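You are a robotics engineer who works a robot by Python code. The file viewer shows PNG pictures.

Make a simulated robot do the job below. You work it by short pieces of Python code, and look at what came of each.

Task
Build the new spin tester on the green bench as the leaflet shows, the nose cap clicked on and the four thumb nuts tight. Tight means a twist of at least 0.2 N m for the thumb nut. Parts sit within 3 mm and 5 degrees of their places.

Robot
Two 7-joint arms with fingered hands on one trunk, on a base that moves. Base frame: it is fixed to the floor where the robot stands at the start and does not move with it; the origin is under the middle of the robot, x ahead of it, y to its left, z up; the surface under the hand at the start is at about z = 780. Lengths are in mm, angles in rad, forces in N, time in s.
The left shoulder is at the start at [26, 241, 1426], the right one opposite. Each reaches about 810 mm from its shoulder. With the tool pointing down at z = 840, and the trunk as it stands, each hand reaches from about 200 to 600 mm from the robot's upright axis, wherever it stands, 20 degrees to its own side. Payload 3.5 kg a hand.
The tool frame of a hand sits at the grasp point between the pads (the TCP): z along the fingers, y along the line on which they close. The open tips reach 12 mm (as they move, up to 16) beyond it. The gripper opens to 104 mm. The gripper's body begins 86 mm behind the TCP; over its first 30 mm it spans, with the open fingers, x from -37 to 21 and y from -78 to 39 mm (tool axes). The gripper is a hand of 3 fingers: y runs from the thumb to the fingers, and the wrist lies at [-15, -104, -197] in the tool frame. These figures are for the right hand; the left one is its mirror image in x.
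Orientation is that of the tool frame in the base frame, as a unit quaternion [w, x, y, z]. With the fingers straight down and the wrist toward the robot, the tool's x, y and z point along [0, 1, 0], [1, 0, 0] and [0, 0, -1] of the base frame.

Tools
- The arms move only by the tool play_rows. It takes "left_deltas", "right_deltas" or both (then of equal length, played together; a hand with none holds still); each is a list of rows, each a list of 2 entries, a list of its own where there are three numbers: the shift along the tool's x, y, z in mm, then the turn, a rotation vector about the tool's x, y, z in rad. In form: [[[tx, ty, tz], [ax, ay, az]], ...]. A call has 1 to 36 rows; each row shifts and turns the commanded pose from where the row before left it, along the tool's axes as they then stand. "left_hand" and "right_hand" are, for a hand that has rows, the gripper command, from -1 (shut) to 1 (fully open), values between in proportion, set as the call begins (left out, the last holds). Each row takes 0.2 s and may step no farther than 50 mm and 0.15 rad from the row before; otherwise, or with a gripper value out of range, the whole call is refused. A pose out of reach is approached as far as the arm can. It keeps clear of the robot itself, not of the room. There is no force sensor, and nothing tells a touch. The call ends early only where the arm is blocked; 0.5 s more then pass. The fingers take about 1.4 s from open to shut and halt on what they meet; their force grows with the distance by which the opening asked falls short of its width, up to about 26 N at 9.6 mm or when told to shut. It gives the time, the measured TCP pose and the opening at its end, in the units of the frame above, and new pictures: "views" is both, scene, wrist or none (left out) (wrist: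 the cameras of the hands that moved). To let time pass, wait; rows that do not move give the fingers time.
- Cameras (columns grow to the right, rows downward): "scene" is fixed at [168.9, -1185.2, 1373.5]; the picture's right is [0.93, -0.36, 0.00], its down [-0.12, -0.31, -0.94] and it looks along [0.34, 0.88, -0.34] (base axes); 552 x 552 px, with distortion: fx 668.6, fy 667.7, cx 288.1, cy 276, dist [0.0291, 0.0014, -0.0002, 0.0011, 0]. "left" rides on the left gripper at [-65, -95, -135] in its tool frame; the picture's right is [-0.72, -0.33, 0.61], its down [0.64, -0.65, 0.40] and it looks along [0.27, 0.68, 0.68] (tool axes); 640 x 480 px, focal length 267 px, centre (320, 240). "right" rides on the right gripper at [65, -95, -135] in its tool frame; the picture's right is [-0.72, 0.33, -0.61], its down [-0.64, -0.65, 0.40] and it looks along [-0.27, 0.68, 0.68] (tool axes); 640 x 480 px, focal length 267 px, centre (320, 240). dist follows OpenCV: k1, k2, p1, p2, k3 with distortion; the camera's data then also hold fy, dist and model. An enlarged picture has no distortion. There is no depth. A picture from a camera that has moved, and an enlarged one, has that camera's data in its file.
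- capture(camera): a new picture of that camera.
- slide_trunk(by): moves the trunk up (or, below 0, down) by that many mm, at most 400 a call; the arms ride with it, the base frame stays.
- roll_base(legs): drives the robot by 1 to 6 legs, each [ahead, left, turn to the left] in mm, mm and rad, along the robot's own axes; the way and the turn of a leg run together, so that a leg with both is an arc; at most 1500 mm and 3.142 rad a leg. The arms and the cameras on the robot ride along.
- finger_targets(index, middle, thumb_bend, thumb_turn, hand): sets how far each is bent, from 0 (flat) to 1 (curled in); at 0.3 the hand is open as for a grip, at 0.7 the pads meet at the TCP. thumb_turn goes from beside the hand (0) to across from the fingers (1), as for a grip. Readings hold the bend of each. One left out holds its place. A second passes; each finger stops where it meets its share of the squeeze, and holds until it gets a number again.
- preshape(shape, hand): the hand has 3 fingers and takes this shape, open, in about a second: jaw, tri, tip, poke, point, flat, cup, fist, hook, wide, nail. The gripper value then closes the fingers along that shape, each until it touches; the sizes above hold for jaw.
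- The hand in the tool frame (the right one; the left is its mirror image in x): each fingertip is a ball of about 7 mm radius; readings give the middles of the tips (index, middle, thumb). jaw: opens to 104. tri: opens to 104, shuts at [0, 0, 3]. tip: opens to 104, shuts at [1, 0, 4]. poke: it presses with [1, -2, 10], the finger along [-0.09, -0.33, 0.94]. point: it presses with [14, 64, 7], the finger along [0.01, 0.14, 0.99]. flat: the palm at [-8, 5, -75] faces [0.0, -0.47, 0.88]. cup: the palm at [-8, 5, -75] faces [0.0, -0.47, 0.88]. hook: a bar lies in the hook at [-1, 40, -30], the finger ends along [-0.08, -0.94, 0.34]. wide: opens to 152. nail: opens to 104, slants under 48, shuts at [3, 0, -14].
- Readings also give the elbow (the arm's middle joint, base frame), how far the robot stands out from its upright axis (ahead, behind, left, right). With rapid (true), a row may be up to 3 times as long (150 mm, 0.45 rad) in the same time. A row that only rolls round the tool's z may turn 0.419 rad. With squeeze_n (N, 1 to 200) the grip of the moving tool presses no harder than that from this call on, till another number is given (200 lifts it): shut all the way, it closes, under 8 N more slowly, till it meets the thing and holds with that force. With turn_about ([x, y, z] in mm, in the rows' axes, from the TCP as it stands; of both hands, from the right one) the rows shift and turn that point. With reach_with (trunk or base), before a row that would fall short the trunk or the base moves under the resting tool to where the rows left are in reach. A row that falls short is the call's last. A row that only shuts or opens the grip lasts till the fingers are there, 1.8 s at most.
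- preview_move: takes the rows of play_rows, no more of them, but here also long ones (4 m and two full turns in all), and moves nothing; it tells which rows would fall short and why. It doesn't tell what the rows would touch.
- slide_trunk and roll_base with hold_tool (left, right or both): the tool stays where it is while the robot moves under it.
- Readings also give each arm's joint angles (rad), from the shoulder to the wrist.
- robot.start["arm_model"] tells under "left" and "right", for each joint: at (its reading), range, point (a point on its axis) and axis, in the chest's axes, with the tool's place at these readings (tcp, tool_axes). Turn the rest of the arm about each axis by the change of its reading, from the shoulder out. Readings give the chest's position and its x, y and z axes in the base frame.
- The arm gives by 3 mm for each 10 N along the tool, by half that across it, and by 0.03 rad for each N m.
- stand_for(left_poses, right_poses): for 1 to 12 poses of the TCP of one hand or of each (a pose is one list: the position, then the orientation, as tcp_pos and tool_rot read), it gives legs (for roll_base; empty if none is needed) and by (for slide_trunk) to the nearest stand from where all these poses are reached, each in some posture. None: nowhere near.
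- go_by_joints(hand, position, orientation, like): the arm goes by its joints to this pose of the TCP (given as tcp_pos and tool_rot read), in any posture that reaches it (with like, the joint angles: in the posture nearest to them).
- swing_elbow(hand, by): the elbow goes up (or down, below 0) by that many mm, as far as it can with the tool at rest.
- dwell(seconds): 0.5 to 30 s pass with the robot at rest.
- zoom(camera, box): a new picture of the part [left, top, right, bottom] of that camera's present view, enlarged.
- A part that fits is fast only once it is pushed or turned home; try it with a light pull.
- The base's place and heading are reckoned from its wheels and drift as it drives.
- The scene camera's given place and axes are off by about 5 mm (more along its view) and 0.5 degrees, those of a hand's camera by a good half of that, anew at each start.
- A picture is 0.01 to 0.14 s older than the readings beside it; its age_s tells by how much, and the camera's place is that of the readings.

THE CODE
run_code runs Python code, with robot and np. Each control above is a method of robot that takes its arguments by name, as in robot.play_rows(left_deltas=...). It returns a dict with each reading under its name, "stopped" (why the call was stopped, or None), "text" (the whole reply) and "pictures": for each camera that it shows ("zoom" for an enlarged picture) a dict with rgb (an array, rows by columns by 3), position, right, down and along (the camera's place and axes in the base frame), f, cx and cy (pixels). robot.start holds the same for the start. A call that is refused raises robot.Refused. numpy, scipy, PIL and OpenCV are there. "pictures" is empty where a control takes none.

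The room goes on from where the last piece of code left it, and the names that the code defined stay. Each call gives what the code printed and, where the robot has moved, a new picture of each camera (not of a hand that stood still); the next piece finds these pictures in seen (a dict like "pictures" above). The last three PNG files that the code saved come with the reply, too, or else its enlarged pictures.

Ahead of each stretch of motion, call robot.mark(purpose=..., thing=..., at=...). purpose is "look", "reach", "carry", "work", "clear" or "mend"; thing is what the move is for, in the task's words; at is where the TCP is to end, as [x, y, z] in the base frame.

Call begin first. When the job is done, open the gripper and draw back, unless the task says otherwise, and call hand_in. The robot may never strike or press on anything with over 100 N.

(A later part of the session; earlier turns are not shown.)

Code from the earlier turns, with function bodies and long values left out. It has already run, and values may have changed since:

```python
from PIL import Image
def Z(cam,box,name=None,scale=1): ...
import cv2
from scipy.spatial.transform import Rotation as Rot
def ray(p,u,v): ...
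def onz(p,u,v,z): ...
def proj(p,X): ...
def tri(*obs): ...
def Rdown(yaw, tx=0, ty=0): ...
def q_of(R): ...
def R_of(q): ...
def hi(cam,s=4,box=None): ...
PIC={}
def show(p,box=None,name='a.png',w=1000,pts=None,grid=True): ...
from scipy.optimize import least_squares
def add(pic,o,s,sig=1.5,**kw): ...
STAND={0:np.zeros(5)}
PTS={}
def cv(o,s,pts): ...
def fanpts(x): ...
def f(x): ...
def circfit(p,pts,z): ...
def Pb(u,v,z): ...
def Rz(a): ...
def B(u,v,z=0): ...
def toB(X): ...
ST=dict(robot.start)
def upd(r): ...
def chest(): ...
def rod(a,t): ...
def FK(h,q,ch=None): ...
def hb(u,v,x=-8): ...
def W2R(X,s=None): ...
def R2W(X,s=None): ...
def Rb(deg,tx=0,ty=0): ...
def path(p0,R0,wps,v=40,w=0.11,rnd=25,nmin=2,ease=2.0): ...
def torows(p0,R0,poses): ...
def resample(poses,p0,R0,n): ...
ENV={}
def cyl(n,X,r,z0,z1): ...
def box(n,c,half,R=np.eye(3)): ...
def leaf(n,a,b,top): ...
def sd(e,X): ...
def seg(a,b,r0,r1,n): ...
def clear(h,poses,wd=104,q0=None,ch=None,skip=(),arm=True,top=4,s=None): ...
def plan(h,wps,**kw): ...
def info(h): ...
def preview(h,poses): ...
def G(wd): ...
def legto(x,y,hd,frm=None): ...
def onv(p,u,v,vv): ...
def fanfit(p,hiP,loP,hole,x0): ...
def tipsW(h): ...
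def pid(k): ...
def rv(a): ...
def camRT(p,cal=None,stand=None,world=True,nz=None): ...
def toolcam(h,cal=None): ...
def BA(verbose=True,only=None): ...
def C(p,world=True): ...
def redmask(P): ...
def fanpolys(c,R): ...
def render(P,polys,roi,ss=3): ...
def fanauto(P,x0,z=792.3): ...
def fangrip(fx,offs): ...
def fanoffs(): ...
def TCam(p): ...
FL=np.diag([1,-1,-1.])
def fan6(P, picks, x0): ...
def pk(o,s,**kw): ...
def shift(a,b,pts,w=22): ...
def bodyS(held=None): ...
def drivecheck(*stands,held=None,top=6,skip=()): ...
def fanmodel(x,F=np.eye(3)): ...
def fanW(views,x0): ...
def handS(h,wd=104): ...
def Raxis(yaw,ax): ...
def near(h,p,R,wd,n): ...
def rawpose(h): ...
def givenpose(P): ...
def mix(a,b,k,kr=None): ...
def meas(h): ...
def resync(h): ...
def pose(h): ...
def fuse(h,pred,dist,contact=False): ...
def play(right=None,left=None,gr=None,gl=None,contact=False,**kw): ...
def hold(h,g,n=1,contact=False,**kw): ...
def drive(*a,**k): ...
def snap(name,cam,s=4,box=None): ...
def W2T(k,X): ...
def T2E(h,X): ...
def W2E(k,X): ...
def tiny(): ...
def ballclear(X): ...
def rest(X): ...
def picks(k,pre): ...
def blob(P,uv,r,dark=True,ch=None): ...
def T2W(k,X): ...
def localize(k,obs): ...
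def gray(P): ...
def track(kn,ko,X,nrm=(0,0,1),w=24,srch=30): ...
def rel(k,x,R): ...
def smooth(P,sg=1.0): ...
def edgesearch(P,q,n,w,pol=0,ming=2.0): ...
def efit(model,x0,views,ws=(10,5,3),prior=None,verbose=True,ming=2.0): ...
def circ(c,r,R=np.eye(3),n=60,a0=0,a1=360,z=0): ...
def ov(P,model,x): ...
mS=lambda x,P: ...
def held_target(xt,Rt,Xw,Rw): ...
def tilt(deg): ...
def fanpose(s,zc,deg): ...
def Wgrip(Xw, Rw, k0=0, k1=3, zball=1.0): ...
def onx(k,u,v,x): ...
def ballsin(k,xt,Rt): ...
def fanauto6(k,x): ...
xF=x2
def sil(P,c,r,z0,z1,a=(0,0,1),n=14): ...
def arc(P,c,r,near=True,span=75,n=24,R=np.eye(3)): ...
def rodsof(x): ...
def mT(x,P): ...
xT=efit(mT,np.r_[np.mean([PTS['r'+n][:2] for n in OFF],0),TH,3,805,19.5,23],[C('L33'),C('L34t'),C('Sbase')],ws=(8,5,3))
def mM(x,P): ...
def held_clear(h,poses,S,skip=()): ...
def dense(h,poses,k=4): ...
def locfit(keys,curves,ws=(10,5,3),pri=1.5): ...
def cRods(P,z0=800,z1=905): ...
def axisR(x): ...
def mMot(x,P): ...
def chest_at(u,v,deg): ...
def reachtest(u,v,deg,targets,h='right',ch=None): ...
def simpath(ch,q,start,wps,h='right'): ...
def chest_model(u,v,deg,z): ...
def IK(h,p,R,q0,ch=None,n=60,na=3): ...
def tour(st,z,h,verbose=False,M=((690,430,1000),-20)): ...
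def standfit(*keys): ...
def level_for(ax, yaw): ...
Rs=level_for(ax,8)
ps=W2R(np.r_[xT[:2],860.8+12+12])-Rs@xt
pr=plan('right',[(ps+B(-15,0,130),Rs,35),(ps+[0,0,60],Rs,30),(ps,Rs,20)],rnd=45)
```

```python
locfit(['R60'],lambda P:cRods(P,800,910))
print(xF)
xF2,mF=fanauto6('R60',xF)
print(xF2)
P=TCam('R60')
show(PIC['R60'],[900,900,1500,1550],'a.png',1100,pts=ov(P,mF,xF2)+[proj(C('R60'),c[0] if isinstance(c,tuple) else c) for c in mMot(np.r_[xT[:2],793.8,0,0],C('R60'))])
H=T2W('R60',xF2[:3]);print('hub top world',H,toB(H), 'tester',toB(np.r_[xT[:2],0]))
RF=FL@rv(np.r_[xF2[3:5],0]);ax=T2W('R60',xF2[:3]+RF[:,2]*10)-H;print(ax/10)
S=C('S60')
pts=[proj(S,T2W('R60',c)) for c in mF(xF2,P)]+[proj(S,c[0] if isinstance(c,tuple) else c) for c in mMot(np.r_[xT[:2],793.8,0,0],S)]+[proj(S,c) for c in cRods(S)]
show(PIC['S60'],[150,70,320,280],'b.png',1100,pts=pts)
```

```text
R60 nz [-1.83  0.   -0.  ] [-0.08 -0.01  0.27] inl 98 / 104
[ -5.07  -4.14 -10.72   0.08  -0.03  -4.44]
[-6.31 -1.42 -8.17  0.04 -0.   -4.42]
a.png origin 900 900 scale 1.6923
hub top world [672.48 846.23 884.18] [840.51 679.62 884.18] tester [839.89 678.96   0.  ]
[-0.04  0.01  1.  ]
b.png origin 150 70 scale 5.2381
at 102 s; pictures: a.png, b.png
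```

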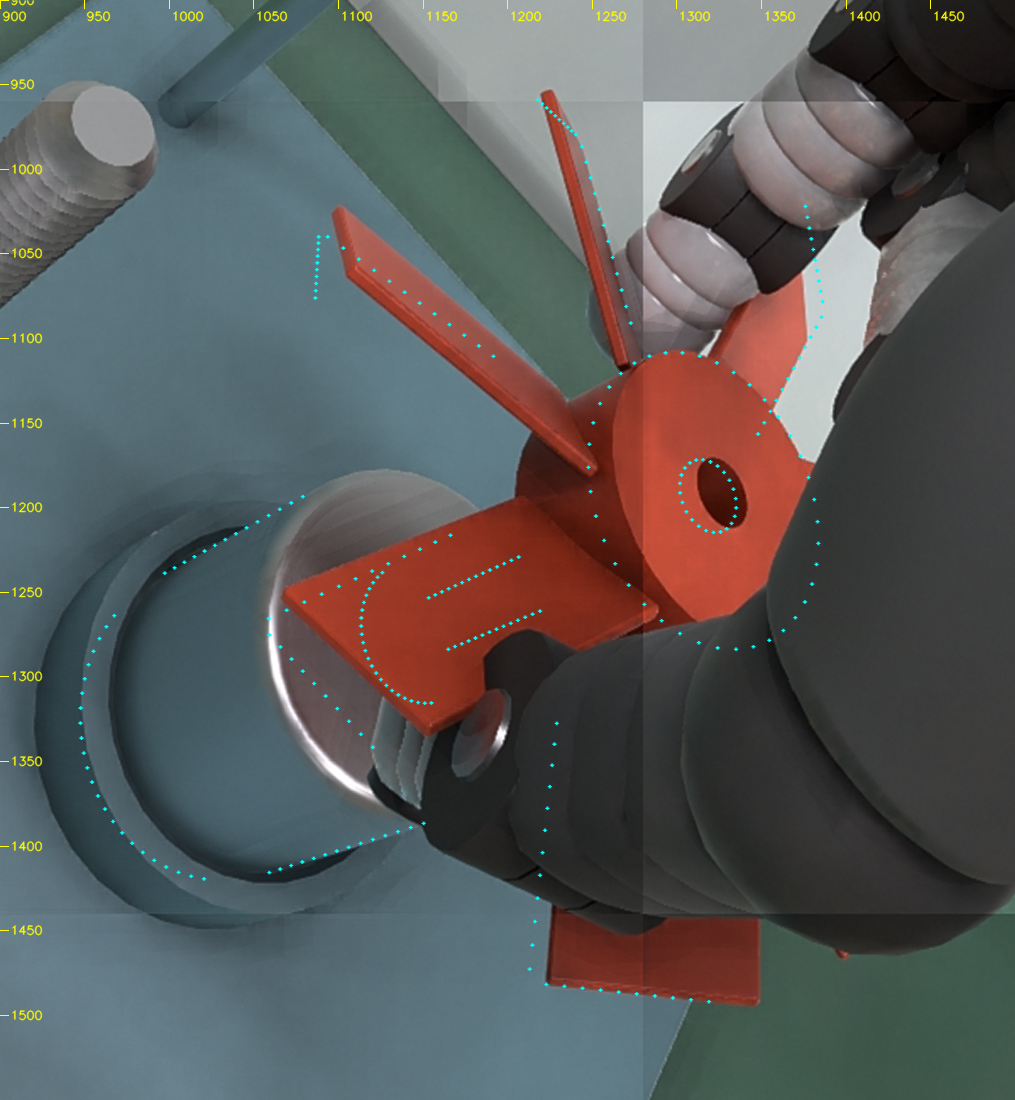

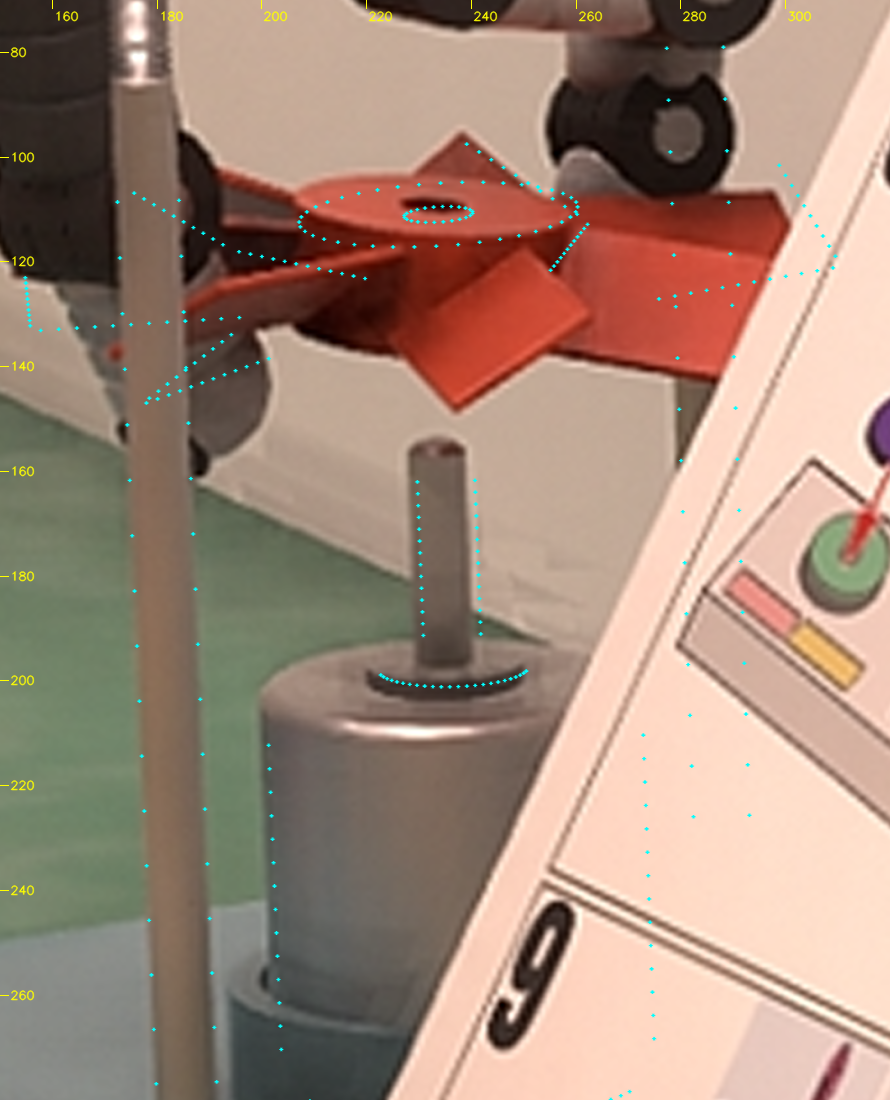

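```python
def cvd(o,s,d): return {k:np.array(o)+np.array(v)/s for k,v in d.items()}
pw=cvd((900,900),1.6923,{'H':(722,493),'5h':(548,92),'5l':(582,143),'6h':(350,274),'6l':(338,208),'7h':(428,733),'7l':(284,593),'1l':(547,984),'1h':(759,1003),'2l':(843,957)})
xF3,RF3=fan6(TCam('R60'),pw,xF2)
# scene: local shift on rods+motor
def sceneshift(k,curves,ws=(5,3,2)):
    S=C(k)
    def model(e,P): return [(c[0] if isinstance(c,tuple) else c)+e[0]*S['right']+e[1]*S['down'] for c in curves(P)]
    e=efit(model,np.zeros(2),[S],ws=ws,prior=[3,3]);S2=dict(S);S2['position']=S['position']-e[0]*S['right']-e[1]*S['down'];return S2
cur=lambda P: mMot(np.r_[xT[:2],793.8,0,0],P)[-3:]+sil(P,rodsof(xT)['FR'],2.95,800,905)+sil(P,rodsof(xT)['FL'],2.95,860,905)
S2=sceneshift('S60',cur)
psn=cvd((150,70),5.2381,{'H':(431,205),'2l':(457,410),'2h':(588,314)})
Hw=T2W('R60',xF3[:3]);print(Hw)
x0=np.r_[Hw,0,0,0]
best=None
for a in np.arange(0,6.3,.5):
    x0[5]=a;f=lambda x:np.concatenate([proj(C('R60'),fanmodel(x)[0][n])-uv for n,uv in pw.items()]);s=least_squares(f,x0)
    if best is None or s.cost<best.cost:best=s
x0=best.x;print(x0,{n:(proj(S2,fanmodel(x0)[0][n])-uv).round(1) for n,uv in psn.items()})
xW,RW=fanW([(C('R60'),pw),(S2,psn)],x0)
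M=fanmodel(xW)[0]
show(PIC['S60'],[150,70,320,280],'b.png',1100,pts=[proj(S2,np.array(list(M.values()))),proj(S2,circ(xW[:3],14,RW)),proj(S2,circ(xW[:3],14,RW,z=-12))]+[proj(S2,c) for c in cur(S2)])
show(PIC['R60'],[900,900,1500,1550],'a.png',1100,pts=[proj(C('R60'),c) for c in (np.array(list(M.values())),circ(xW[:3],14,RW),circ(xW[:3],3.45,RW),circ(xW[:3],14,RW,z=-12))])
```

```text
hub top [ -6.11  -2.12 -10.81] axis [-0.07  0.14 -0.99] tilt 8.8 res 2.7
fit [-0.15 -0.58] inliers 67 of 108 rms 0.54
[671.57 846.15 886.76]
[671.57 846.15 886.76   0.01   0.08   3.79] {'H': array([-0.7, -3.9]), '2l': array([-1.4, -4.6]), '2h': array([-0.4, -3.4])}
hub [671.93 846.03 886.26] [839.93 679.54 886.26] axis [ 0.08 -0.02  1.  ] ang 216.99362806140562 res 3.7
b.png origin 150 70 scale 5.2381
a.png origin 900 900 scale 1.6923
at 102 s; pictures: b.png, a.png
```

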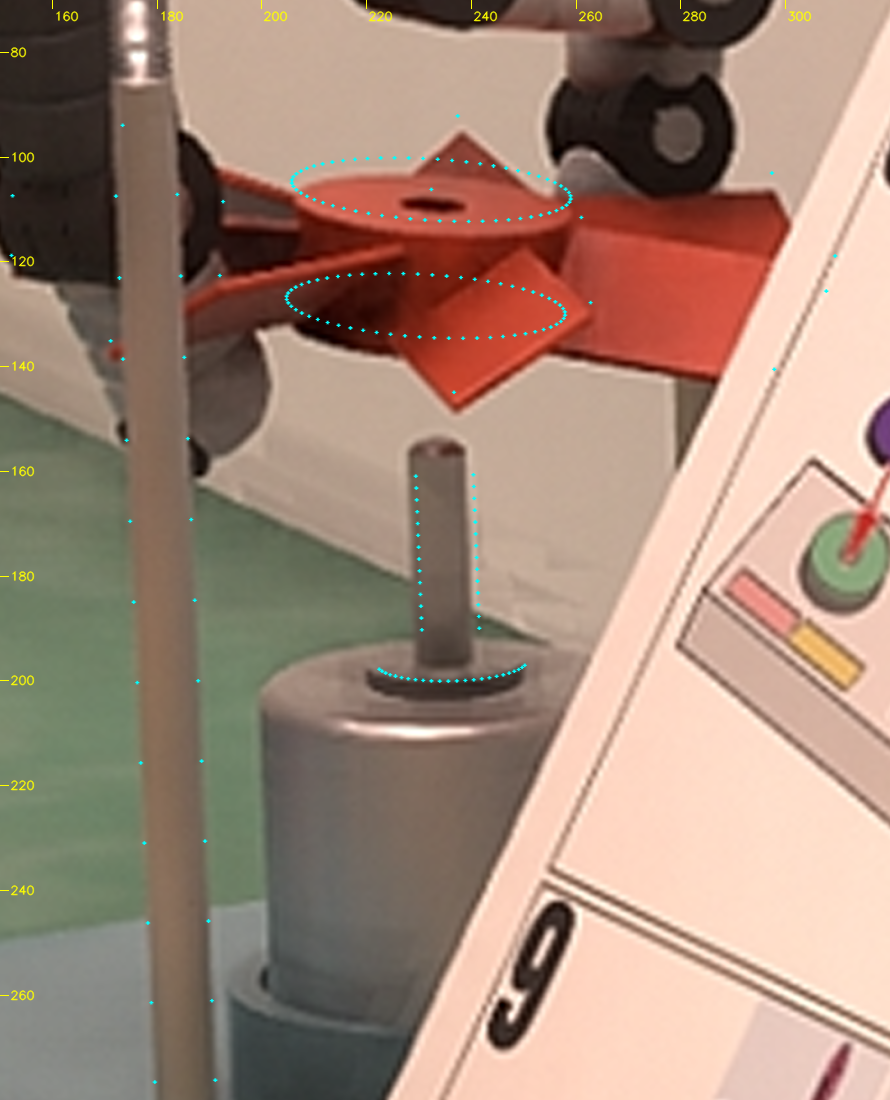

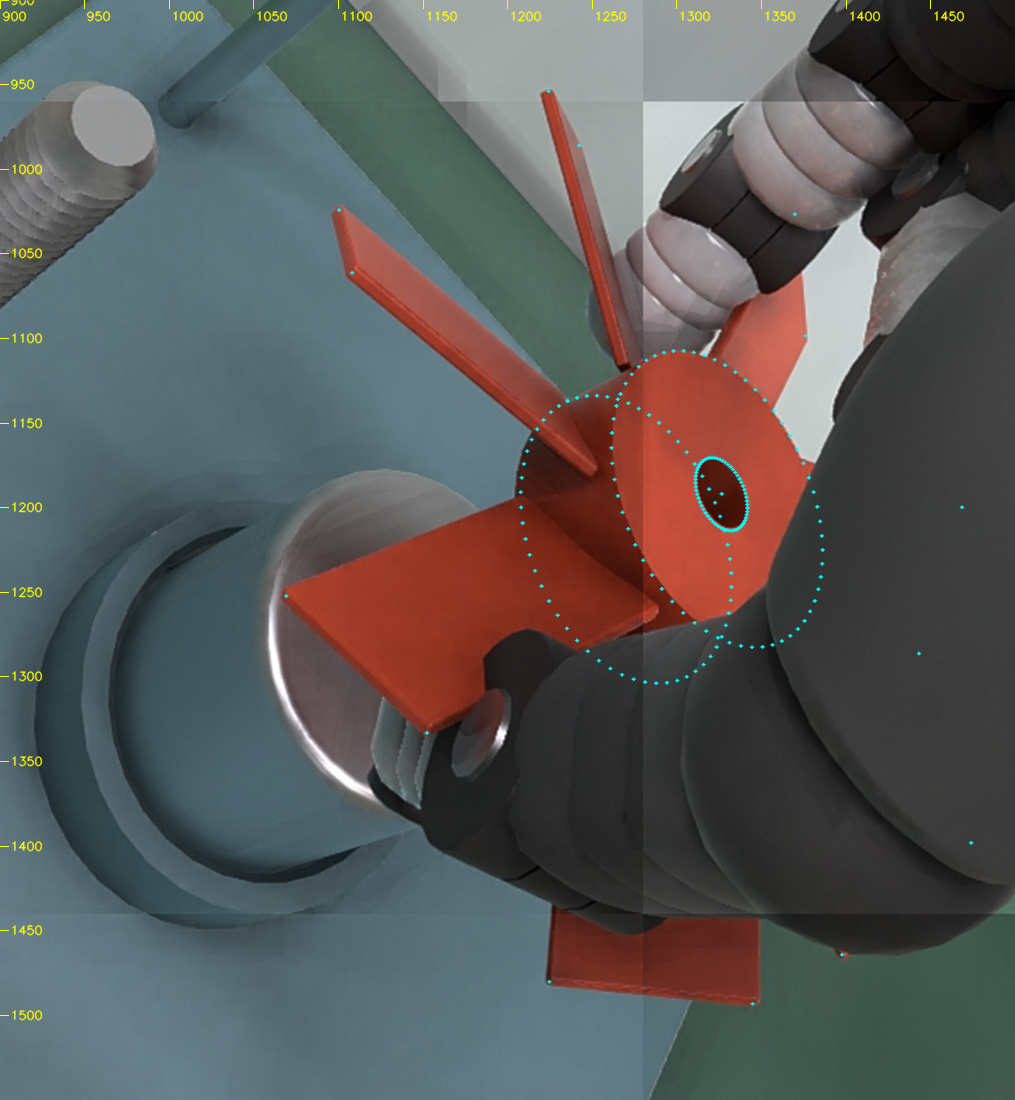

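```python
P=C('R60');rd=rodsof(xT)
def cT(P):
    out=cRods(P,800,910)
    out+=[circ(np.r_[rd['FL'][:2],932.9],2.2,n=20)]
    out+=[arc(P,np.r_[rd[k][:2],793.8],3,span=60,n=10) for k in ('FL','BL','FR')]
    out+=[arc(P,np.r_[xT[:2],793.8],24,span=70),arc(P,np.r_[xT[:2],805.3],24,span=70)]
    return out
print(rd)
show(PIC['R60'],[450,850,1450,1900],'a.png',1300,pts=[proj(P,c) for c in cT(P)+[circ(np.r_[xT[:2],835.8],17.5),circ(np.r_[xT[:2],834.5],19)]])
show(PIC['S60'],[205,140,265,215],'b.png',1000,pts=[proj(S2,c) for c in [circ(np.r_[xT[:2],860.8],2.9,n=20),circ(np.r_[xT[:2],837.3],7.6),circ(np.r_[xT[:2],835.8],17.5)]])
```

```text
{'FR': array([625.93, 774.21,   0.  ]), 'FL': array([600.77, 891.54,   0.  ]), 'BL': array([718.11, 916.69,   0.  ]), 'BR': array([743.26, 799.36,   0.  ])}
a.png origin 450 850 scale 1.2381
b.png origin 205 140 scale 13.3333
at 102 s; pictures: a.png, b.png
```

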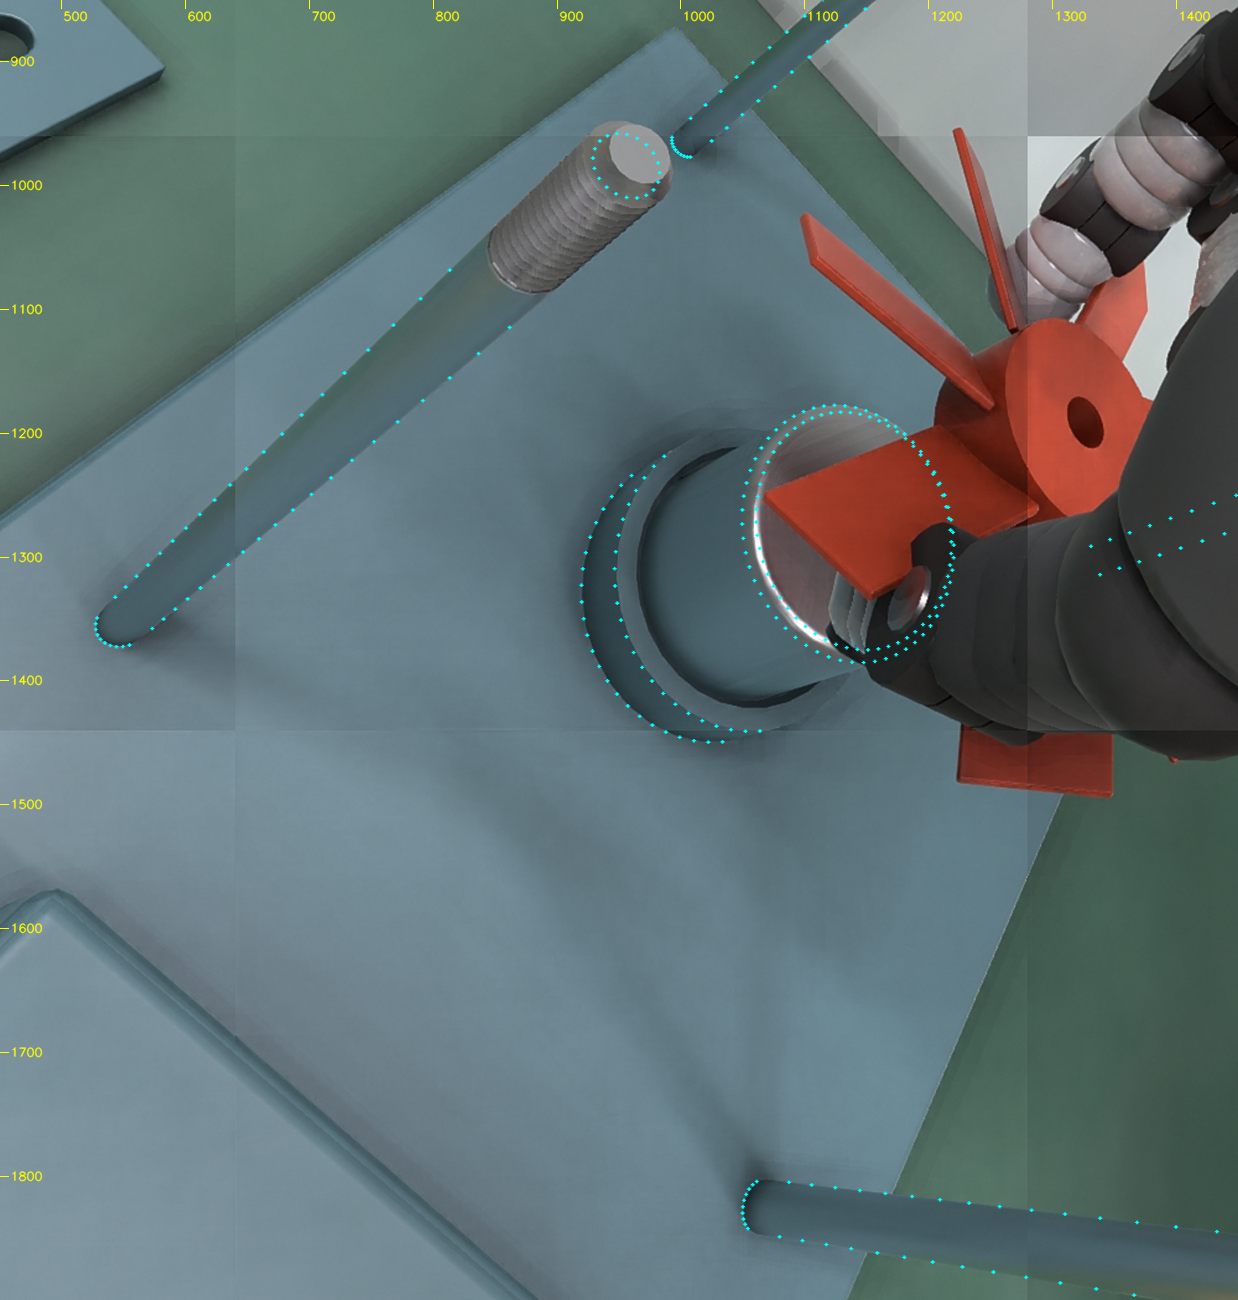

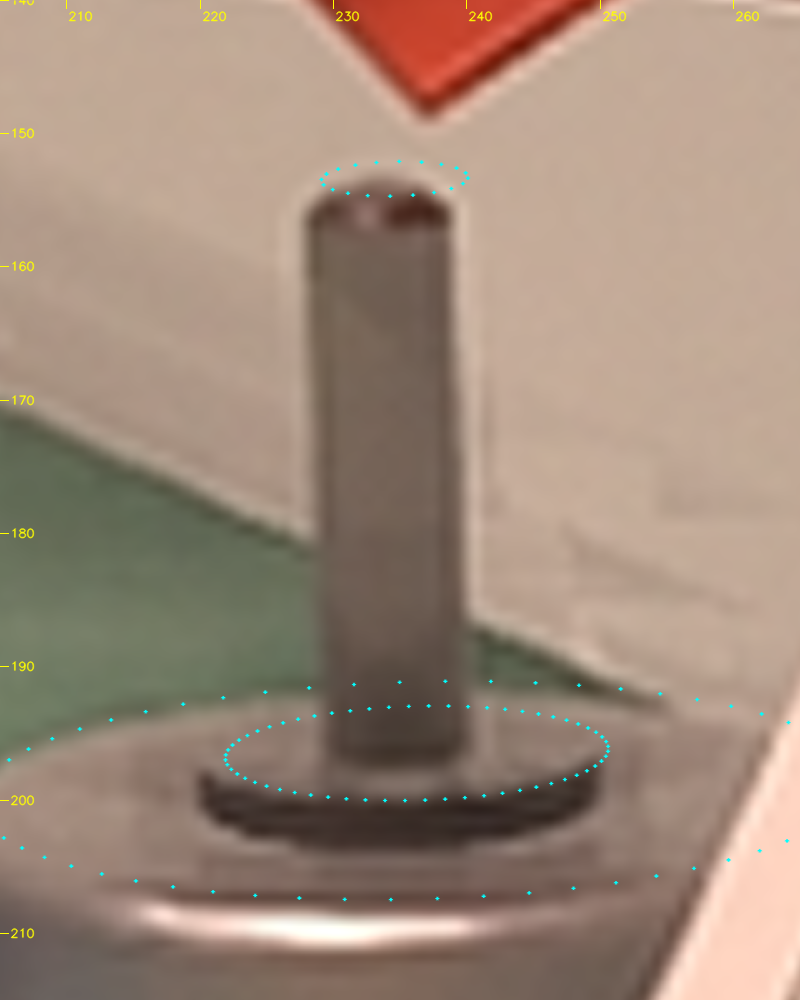

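```python
def corr(k,Xnow,axnow,Xto,axto=(0,0,1),h='right'):
    """new TCP pose that takes held point Xnow/axis (world, as seen in picture k) to Xto/axto (world)"""
    p,R=pose(h);a=W2E(k,Xnow);b=W2E(k,Xto)
    u=W2E(k,np.array(Xnow)+np.array(axnow,float))-a;w=W2E(k,np.array(Xto)+np.array(axto,float))-b;u/=np.linalg.norm(u);w/=np.linalg.norm(w)
    c=np.cross(u,w);Rc=rv(c/np.linalg.norm(c)*np.arcsin(np.linalg.norm(c))) if np.linalg.norm(c)>1e-7 else np.eye(3)
    return b+Rc@(p-a),Rc@R
Ht=np.array([672.3,845.9,885.8]);axF=RW[:,2]
Hb=Ht-12*axF
p1,R1=corr('R60',Hb,axF,np.r_[xT[:2],862.8])
print(p1-pose('right')[0],np.degrees(Rot.from_matrix(R1@pose('right')[1].T).as_rotvec()))
pr=plan('right',[(p1,R1,6)],ease=1.0);clear('right',pr,36,skip=('shaft',))
r=play(right=pr)
snap('R61','right',4); snap('S61','scene',6,[165,180,257,272])
locfit(['R61'],lambda P:cT(P)[:8]+cT(P)[9:])
show(PIC['R61'],[900,900,1500,1550],name='a.png',w=1100); show(PIC['S61'],[150,70,320,280],name='b.png',w=1100)
```

```text
[  0.51  -0.6  -11.09] [-1.02 -4.66 -0.01]
right clear: [('motor', 15, 'finger', 2), ('rodBL', 30, 'finger', 0), ('rodFL', 34, 'palm', 2), ('rodFR', 40, 'palm', 2)] ('ikerr 0.0', 'q', [0.68, 0.7, -0.67, 1.39, 0.32, -0.97, 0.74], 'elbow', [495.0, 490.0, 1066.0])
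right meas-cmd [-2.2  0.3 -0.6] [-0.15 -0.04  0.07]
right t 103.1 tcp [682.15 829.23 864.54] benchW [842.4 684.9 864.5] yaw/tilt [ 8.29 -7.94 -4.  ] w 35.1 q [0.675, 0.7, -0.667, 1.403, 0.312, -0.976, 0.74] elbowB [ 494.  489. 1066.] tips [[0.4, 21.6, 3.5], [-8.5, -2.9, -55.3], [0.7, -28.3, 3.6]]
R61 nz [-1.34  0.28 -0.4 ] [-0.1  -0.13  0.19] inl 142 / 153
a.png origin 900 900 scale 1.6923
b.png origin 150 70 scale 5.2381
at 103 s; pictures: scene, right, a.png, b.png
```

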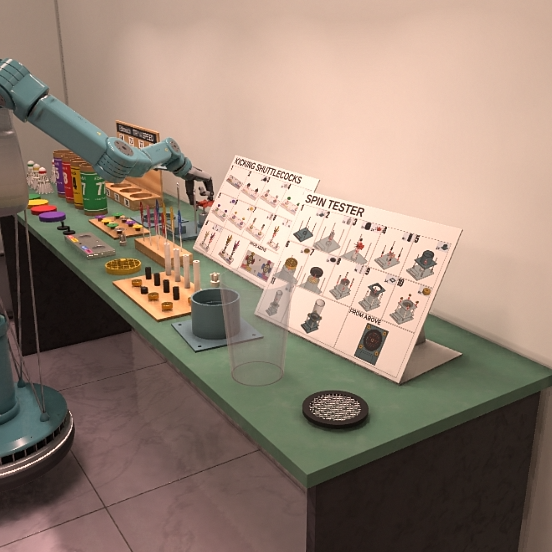

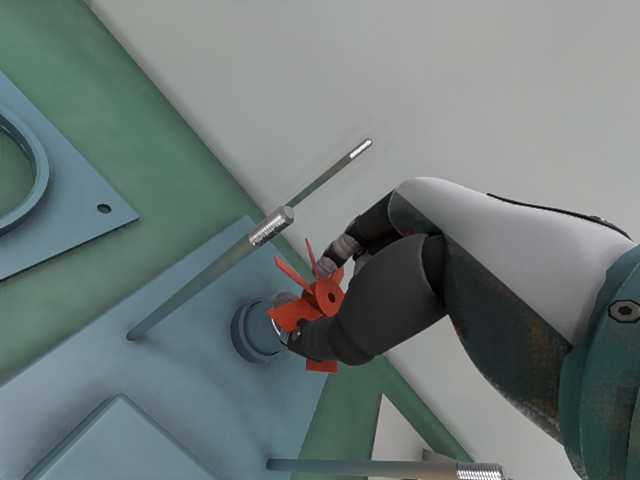

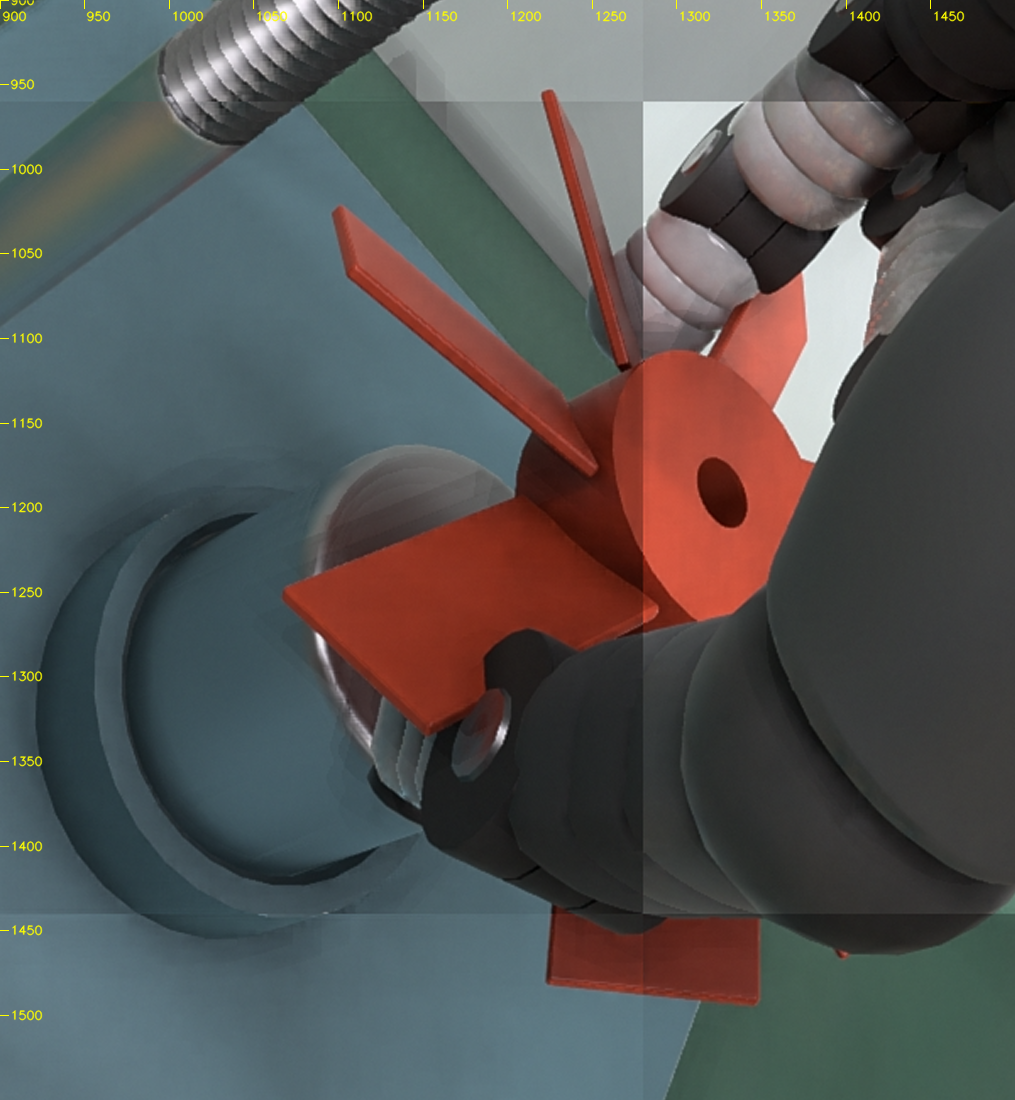

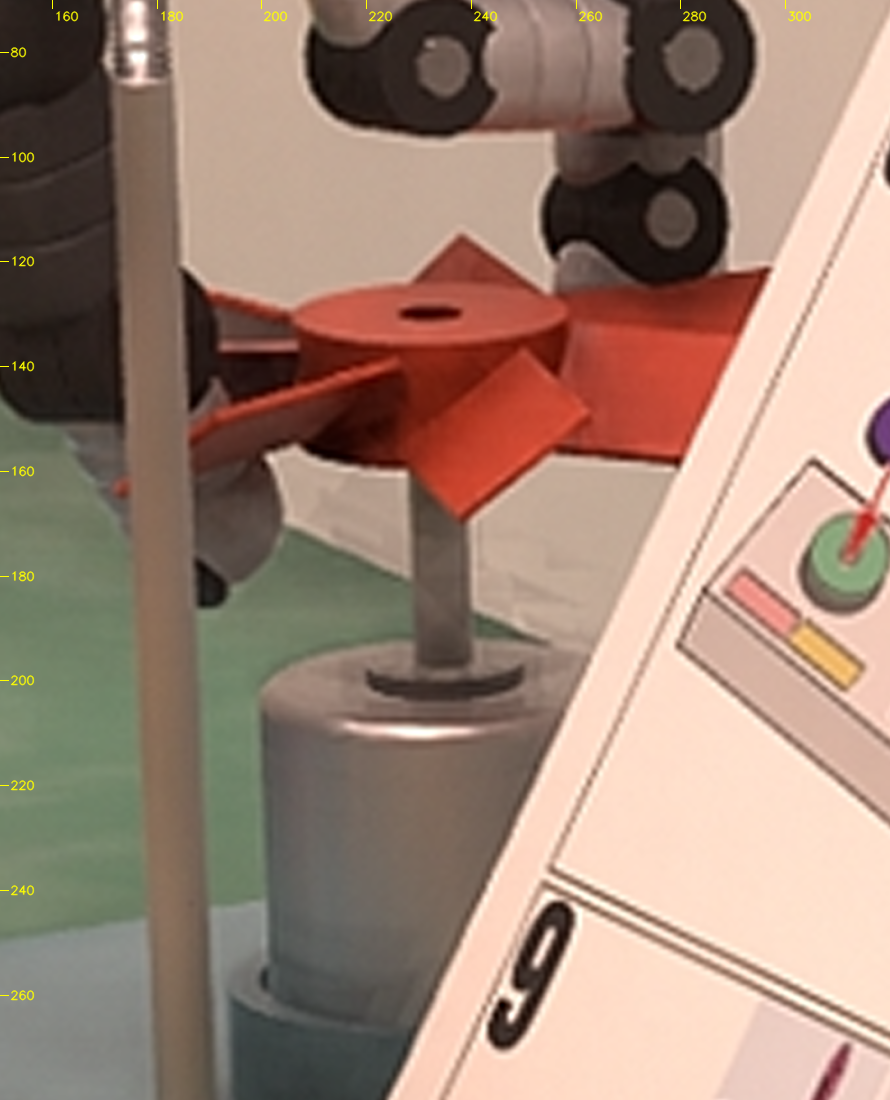

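```python
Ft=W2T('R60',Ht);Fa=W2T('R60',Ht+axF)-Ft
H1=T2W('R61',Ft);a1=T2W('R61',Ft+Fa)-H1
print(H1,a1,H1-12*a1-np.r_[xT[:2],860.8])
S=C('S61');print(proj(S,H1)-proj(S,np.r_[xT[:2],860.8]), (np.array([429,313])-[436,446])/5.2381)
tips=np.array(ST['right_fingertips']);print([ (T2W('R61',t)-np.r_[xT[:2],0]).round(1) for t in tips])
```

```text
[671.63 845.7  874.41] [-0.  0.  1.] [-0.36  0.23  1.61]
[ -1.8  -25.14] [ -1.34 -25.39]
[array([ 20.4,  15.2, 864. ]), array([ -8. ,  -1.3, 919.3]), array([-25.5,  -3.1, 856.9])]
at 103 s; pictures: none, as the robot has not moved
```

```python
Hb=H1-12*a1
pa,Ra=corr('R61',Hb+[0.1,0,0],a1,np.r_[xT[:2],861.2])
pb=pa+[0,0,-4];pc=pa+[0,0,-19.5]
robot.mark(purpose='carry',thing='fan',at=[float(a) for a in pc])
pr=plan('right',[(pa,Ra,1.5),(pb,Ra,2),(pc,Ra,6)],rnd=1,ease=1.0);print(len(pr))
r=play(right=pr)
snap('R62','right',4); snap('S62','scene',6,[165,180,257,272])
show(PIC['R62'],[900,900,1500,1550],name='a.png',w=900); show(PIC['S62'],[150,70,320,280],name='b.png',w=900)
```

```text
7
right meas-cmd [ 0.2  0.6 -1. ] [-0.07 -0.14  0.11]
right t 104.9 tcp [682.46 829.24 843.44] benchW [842.7 684.8 843.4] yaw/tilt [ 8.32 -7.89 -3.9 ] w 34.3 q [0.661, 0.672, -0.672, 1.344, 0.286, -0.92, 0.745] elbowB [ 491.  495. 1058.] tips [[0.4, 21.6, 3.5], [-8.5, -2.9, -55.3], [-0.1, -28.6, 3.2]]
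a.png origin 900 900 scale 1.3846
b.png origin 150 70 scale 4.2857
at 105 s; pictures: scene, right, a.png, b.png
```

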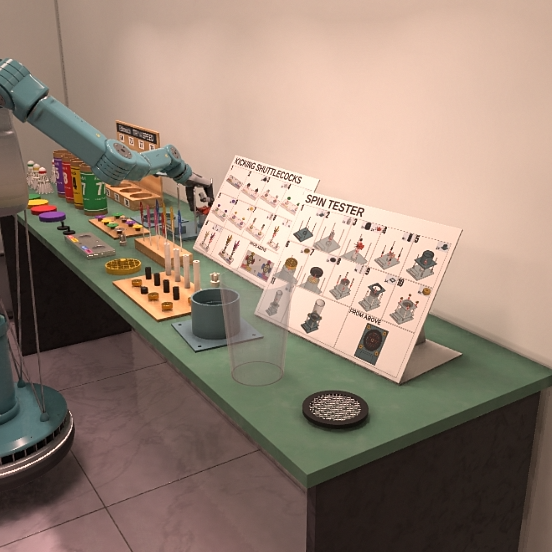

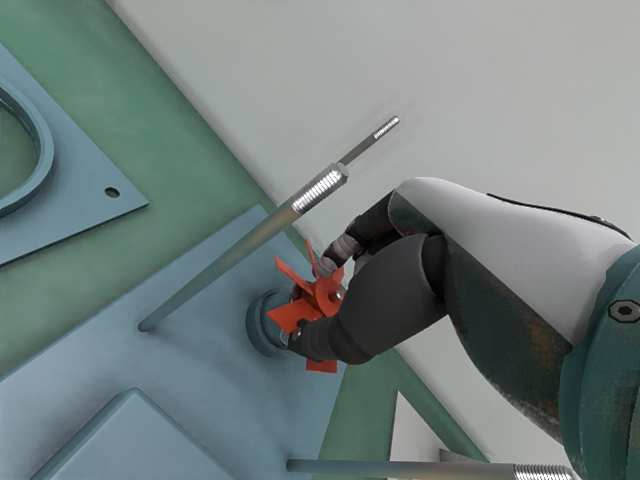

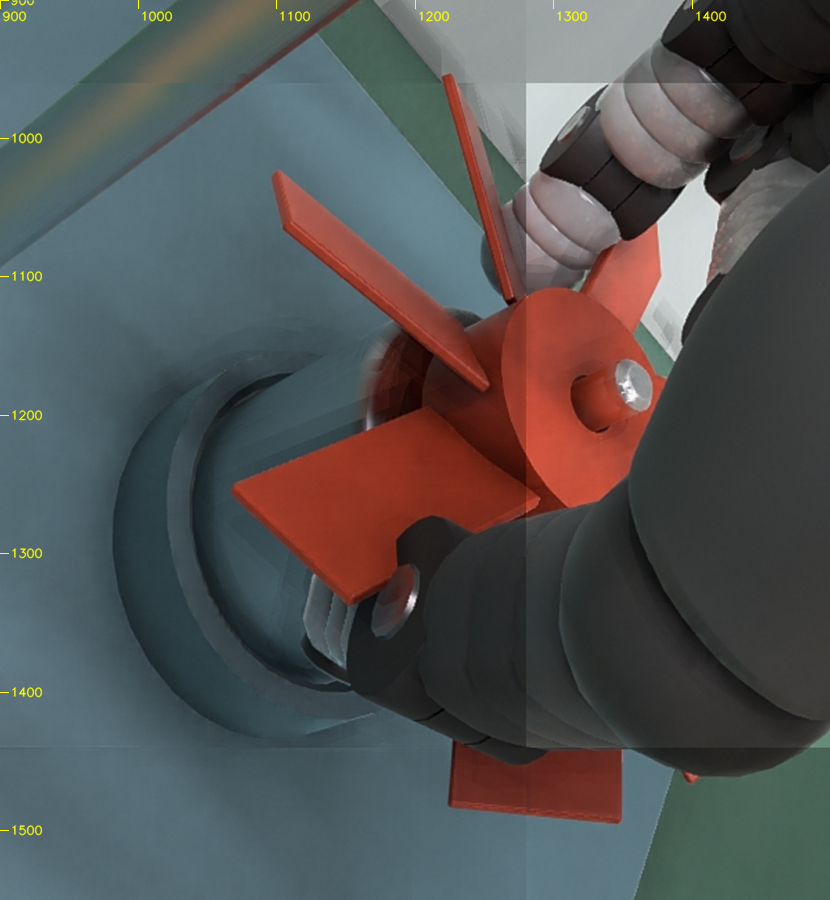

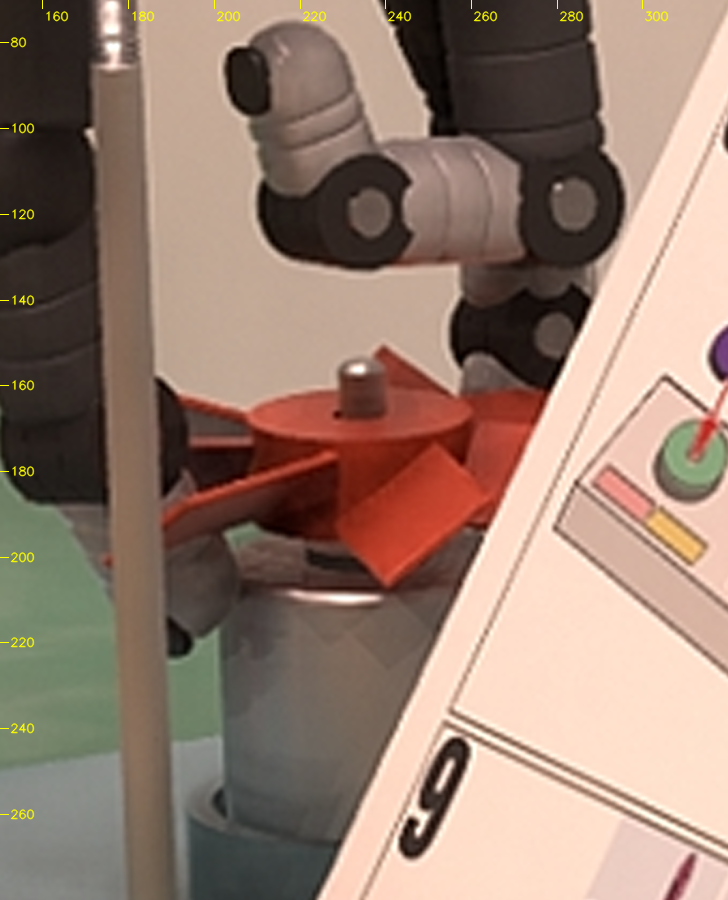

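```python
p,R=pose('right')
robot.mark(purpose='clear',thing='fan',at=[float(a) for a in p+[0,0,110]])
clear('right',[(p,R)],100,skip=('shaft','motor'))
r=hold('right',G(96),1)
snap('R63','right',4); snap('S63','scene',6,[165,180,257,272])
show(PIC['R63'],[700,700,1700,1750],name='a.png',w=900); show(PIC['S63'],[130,70,340,280],name='b.png',w=900)
```

```text
right clear: [('display', 21, 'finger', 0), ('rodBL', 25, 'finger', 0), ('rodFR', 27, 'palm', 0), ('base', 32, 'finger', 0)] ('ikerr 0.0', 'q', [0.66, 0.67, -0.67, 1.34, 0.29, -0.92, 0.74], 'elbow', [491.0, 496.0, 1059.0])
right meas-cmd [ 0.4  0.3 -0.7] [-0.1  -0.11 -0.03]
right t 106.8 tcp [682.57 829.33 843.24] benchW [842.8 684.9 843.2] yaw/tilt [ 8.31 -7.91 -3.94] w 92.4 q [0.661, 0.672, -0.672, 1.344, 0.286, -0.92, 0.745] elbowB [ 492.  498. 1060.] tips [[-0.5, 55.6, 3.2], [-9.1, -4.5, -47.2], [0.5, -56.3, 2.9]]
a.png origin 700 700 scale 0.8571
b.png origin 130 70 scale 4.2857
at 107 s; pictures: scene, right, a.png, b.png
```

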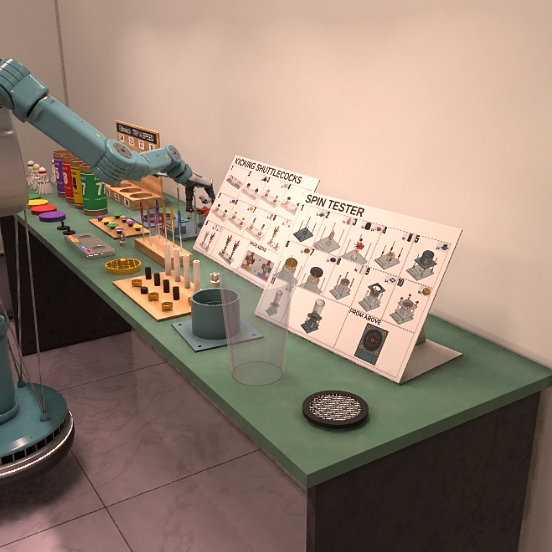

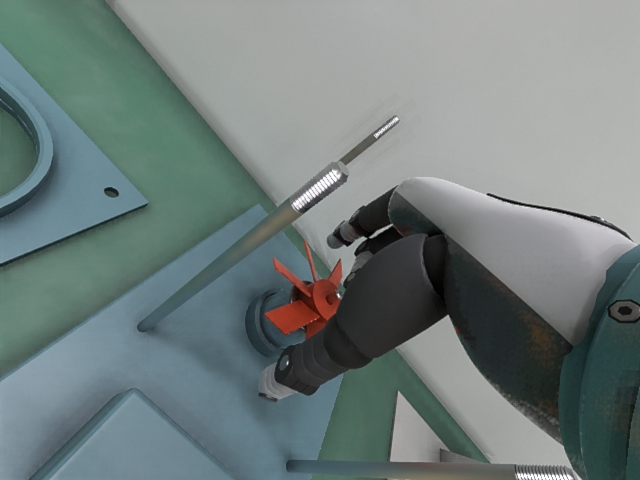

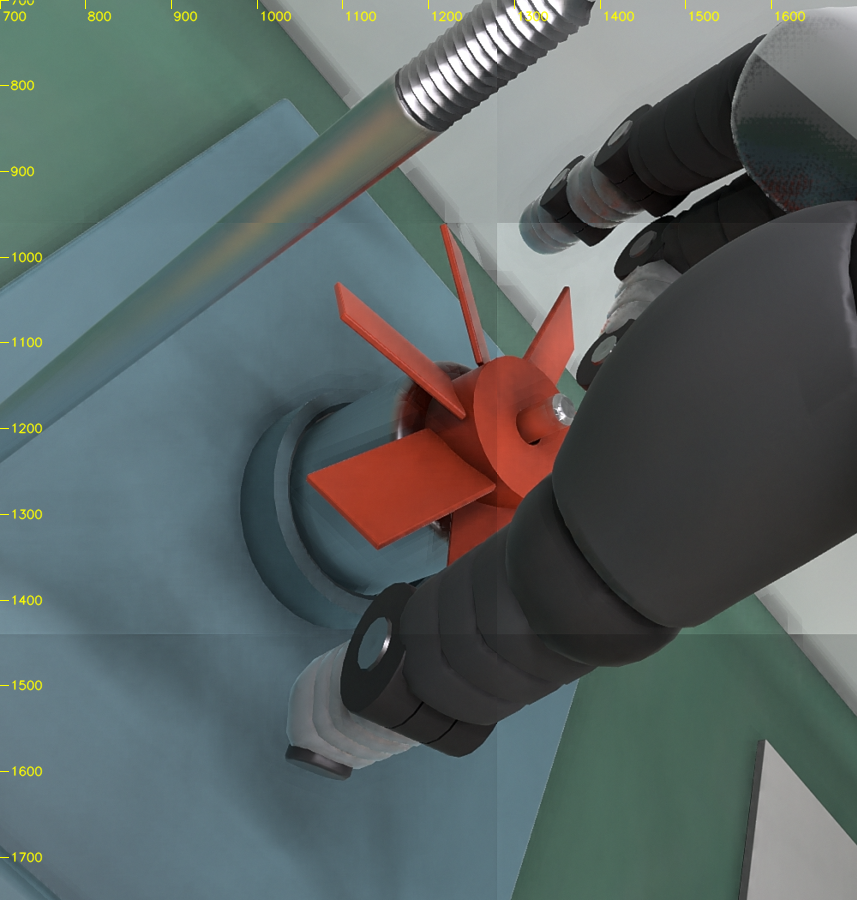

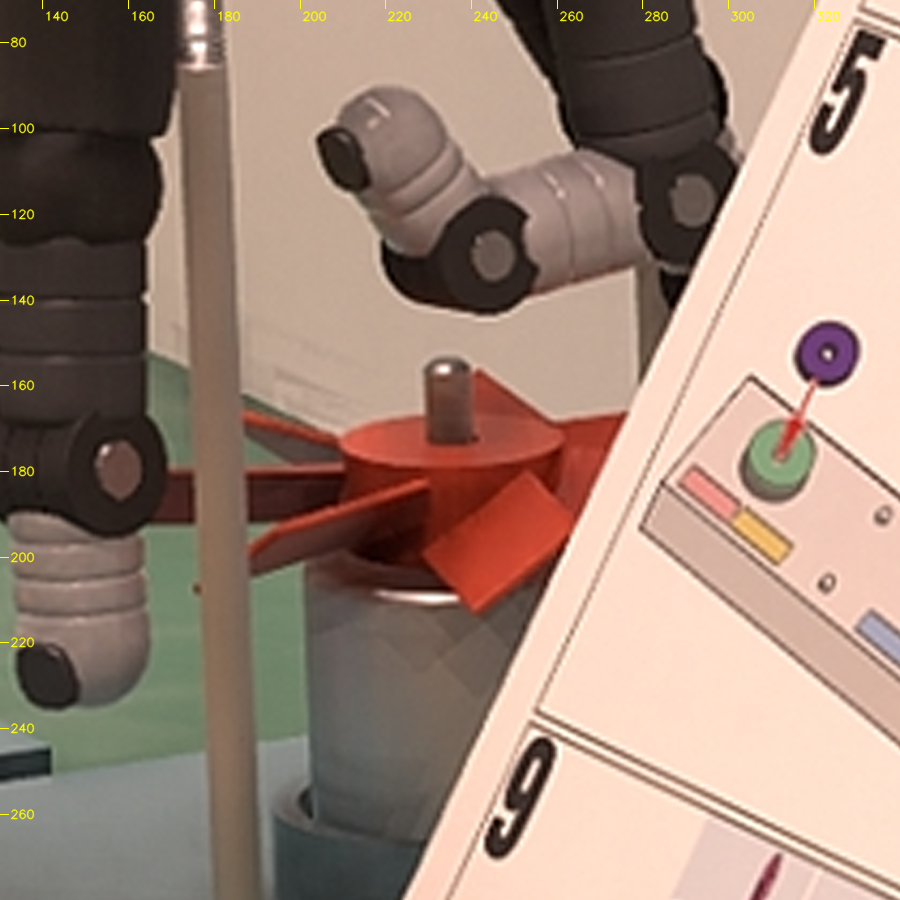

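```python
cp=B(451.5,237.4,796)
L=[]
for k,P in PIC.items():
    try:
        c=C(k);q=proj(c,cp);d=(cp-c['position'])@c['along']
        if d>0 and 0<q[0]<P['rgb'].shape[1] and 0<q[1]<P['rgb'].shape[0]: L.append((c['f']/d,k,q))
    except Exception as e: pass
L.sort(key=lambda a:-a[0]);print([(round(a,1),k) for a,k,q in L[:14]])
ims=[]
for s,k,q in L[:6]:
    ims.append(cv2.resize(show(PIC[k],[q[0]-25*s,q[1]-25*s,q[0]+25*s,q[1]+25*s],None,400),(400,400)))
Image.fromarray(np.vstack([np.hstack(ims[:3]),np.hstack(ims[3:6])])).save('a.png')
snap('Sl3','scene',6,[335,215,385,265]);show(PIC['Sl3'],name='b.png',w=900)
print(list(PIC))
```

```text
[(np.float64(3.7), 'R33'), (np.float64(3.5), 'R0'), (np.float64(2.7), 'L0'), (np.float64(2.5), 'S0'), (np.float64(2.0), 'L1')]
Traceback (most recent call last):
  File "code107", line 13, in <module>
    Image.fromarray(np.vstack([np.hstack(ims[:3]),np.hstack(ims[3:6])])).save('a.png')
                    ~~~~~~~~~^^^^^^^^^^^^^^^^^^^^^^^^^^^^^^^^^^^^^^^^^^
ValueError: all the input array dimensions except for the concatenation axis must match exactly, but along dimension 1, the array at index 0 has size 1200 and the array at index 1 has size 800
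at 107 s; pictures: none, as the robot has not moved
```

```python
snap('Sc','scene',6,[110,245,202,337])
c=C('Sc');q=proj(c,cp);s=c['f']/((cp-c['position'])@c['along'])
ims.append(cv2.resize(show(PIC['Sc'],[q[0]-25*s,q[1]-25*s,q[0]+25*s,q[1]+25*s],None,400),(400,400)))
Image.fromarray(np.vstack([np.hstack(ims[:3]),np.hstack(ims[3:6])])).save('a.png')
snap('Sl3','scene',6,[325,205,385,265]);show(PIC['Sl3'],name='b.png',w=900)
print(list(PIC))
```

```text
b.png origin 0 0 scale 1.6304
['R0', 'L0', 'S0', 'Sfan', 'Sscr', 'Sbase', 'R1', 'L1', 'R2', 'R2f', 'L2', 'R3', 'S3', 'S4', 'R5', 'S5', 'R6', 'S6', 'R6f', 'R7', 'S8', 'R8', 'R9', 'S9', 'R10', 'R11', 'S11', 'R11w', 'R12', 'R12w', 'S12', 'R13', 'S13', 'R13w', 'R13z', 'R14', 'S14', 'R14w', 'R15', 'S15', 'R16', 'S16', 'R16w', 'R17', 'R18', 'R18w', 'S18', 'S19', 'S19b', 'R19', 'R20', 'R21', 'R22', 'R23', 'R23s', 'R24', 'R25', 'R26', 'R27', 'R28', 'R29', 'R30', 'R31', 'R32', 'R33', 'L33', 'S33', 'L34', 'L34t', 'L34p', 'L35', 'L36', 'S36', 'L36w', 'L37', 'S37', 'R38', 'R38w', 'R60', 'S60', 'R61', 'S61', 'R62', 'S62', 'R63', 'S63', 'Sc', 'Sl3']
at 107 s; pictures: a.png, b.png
```

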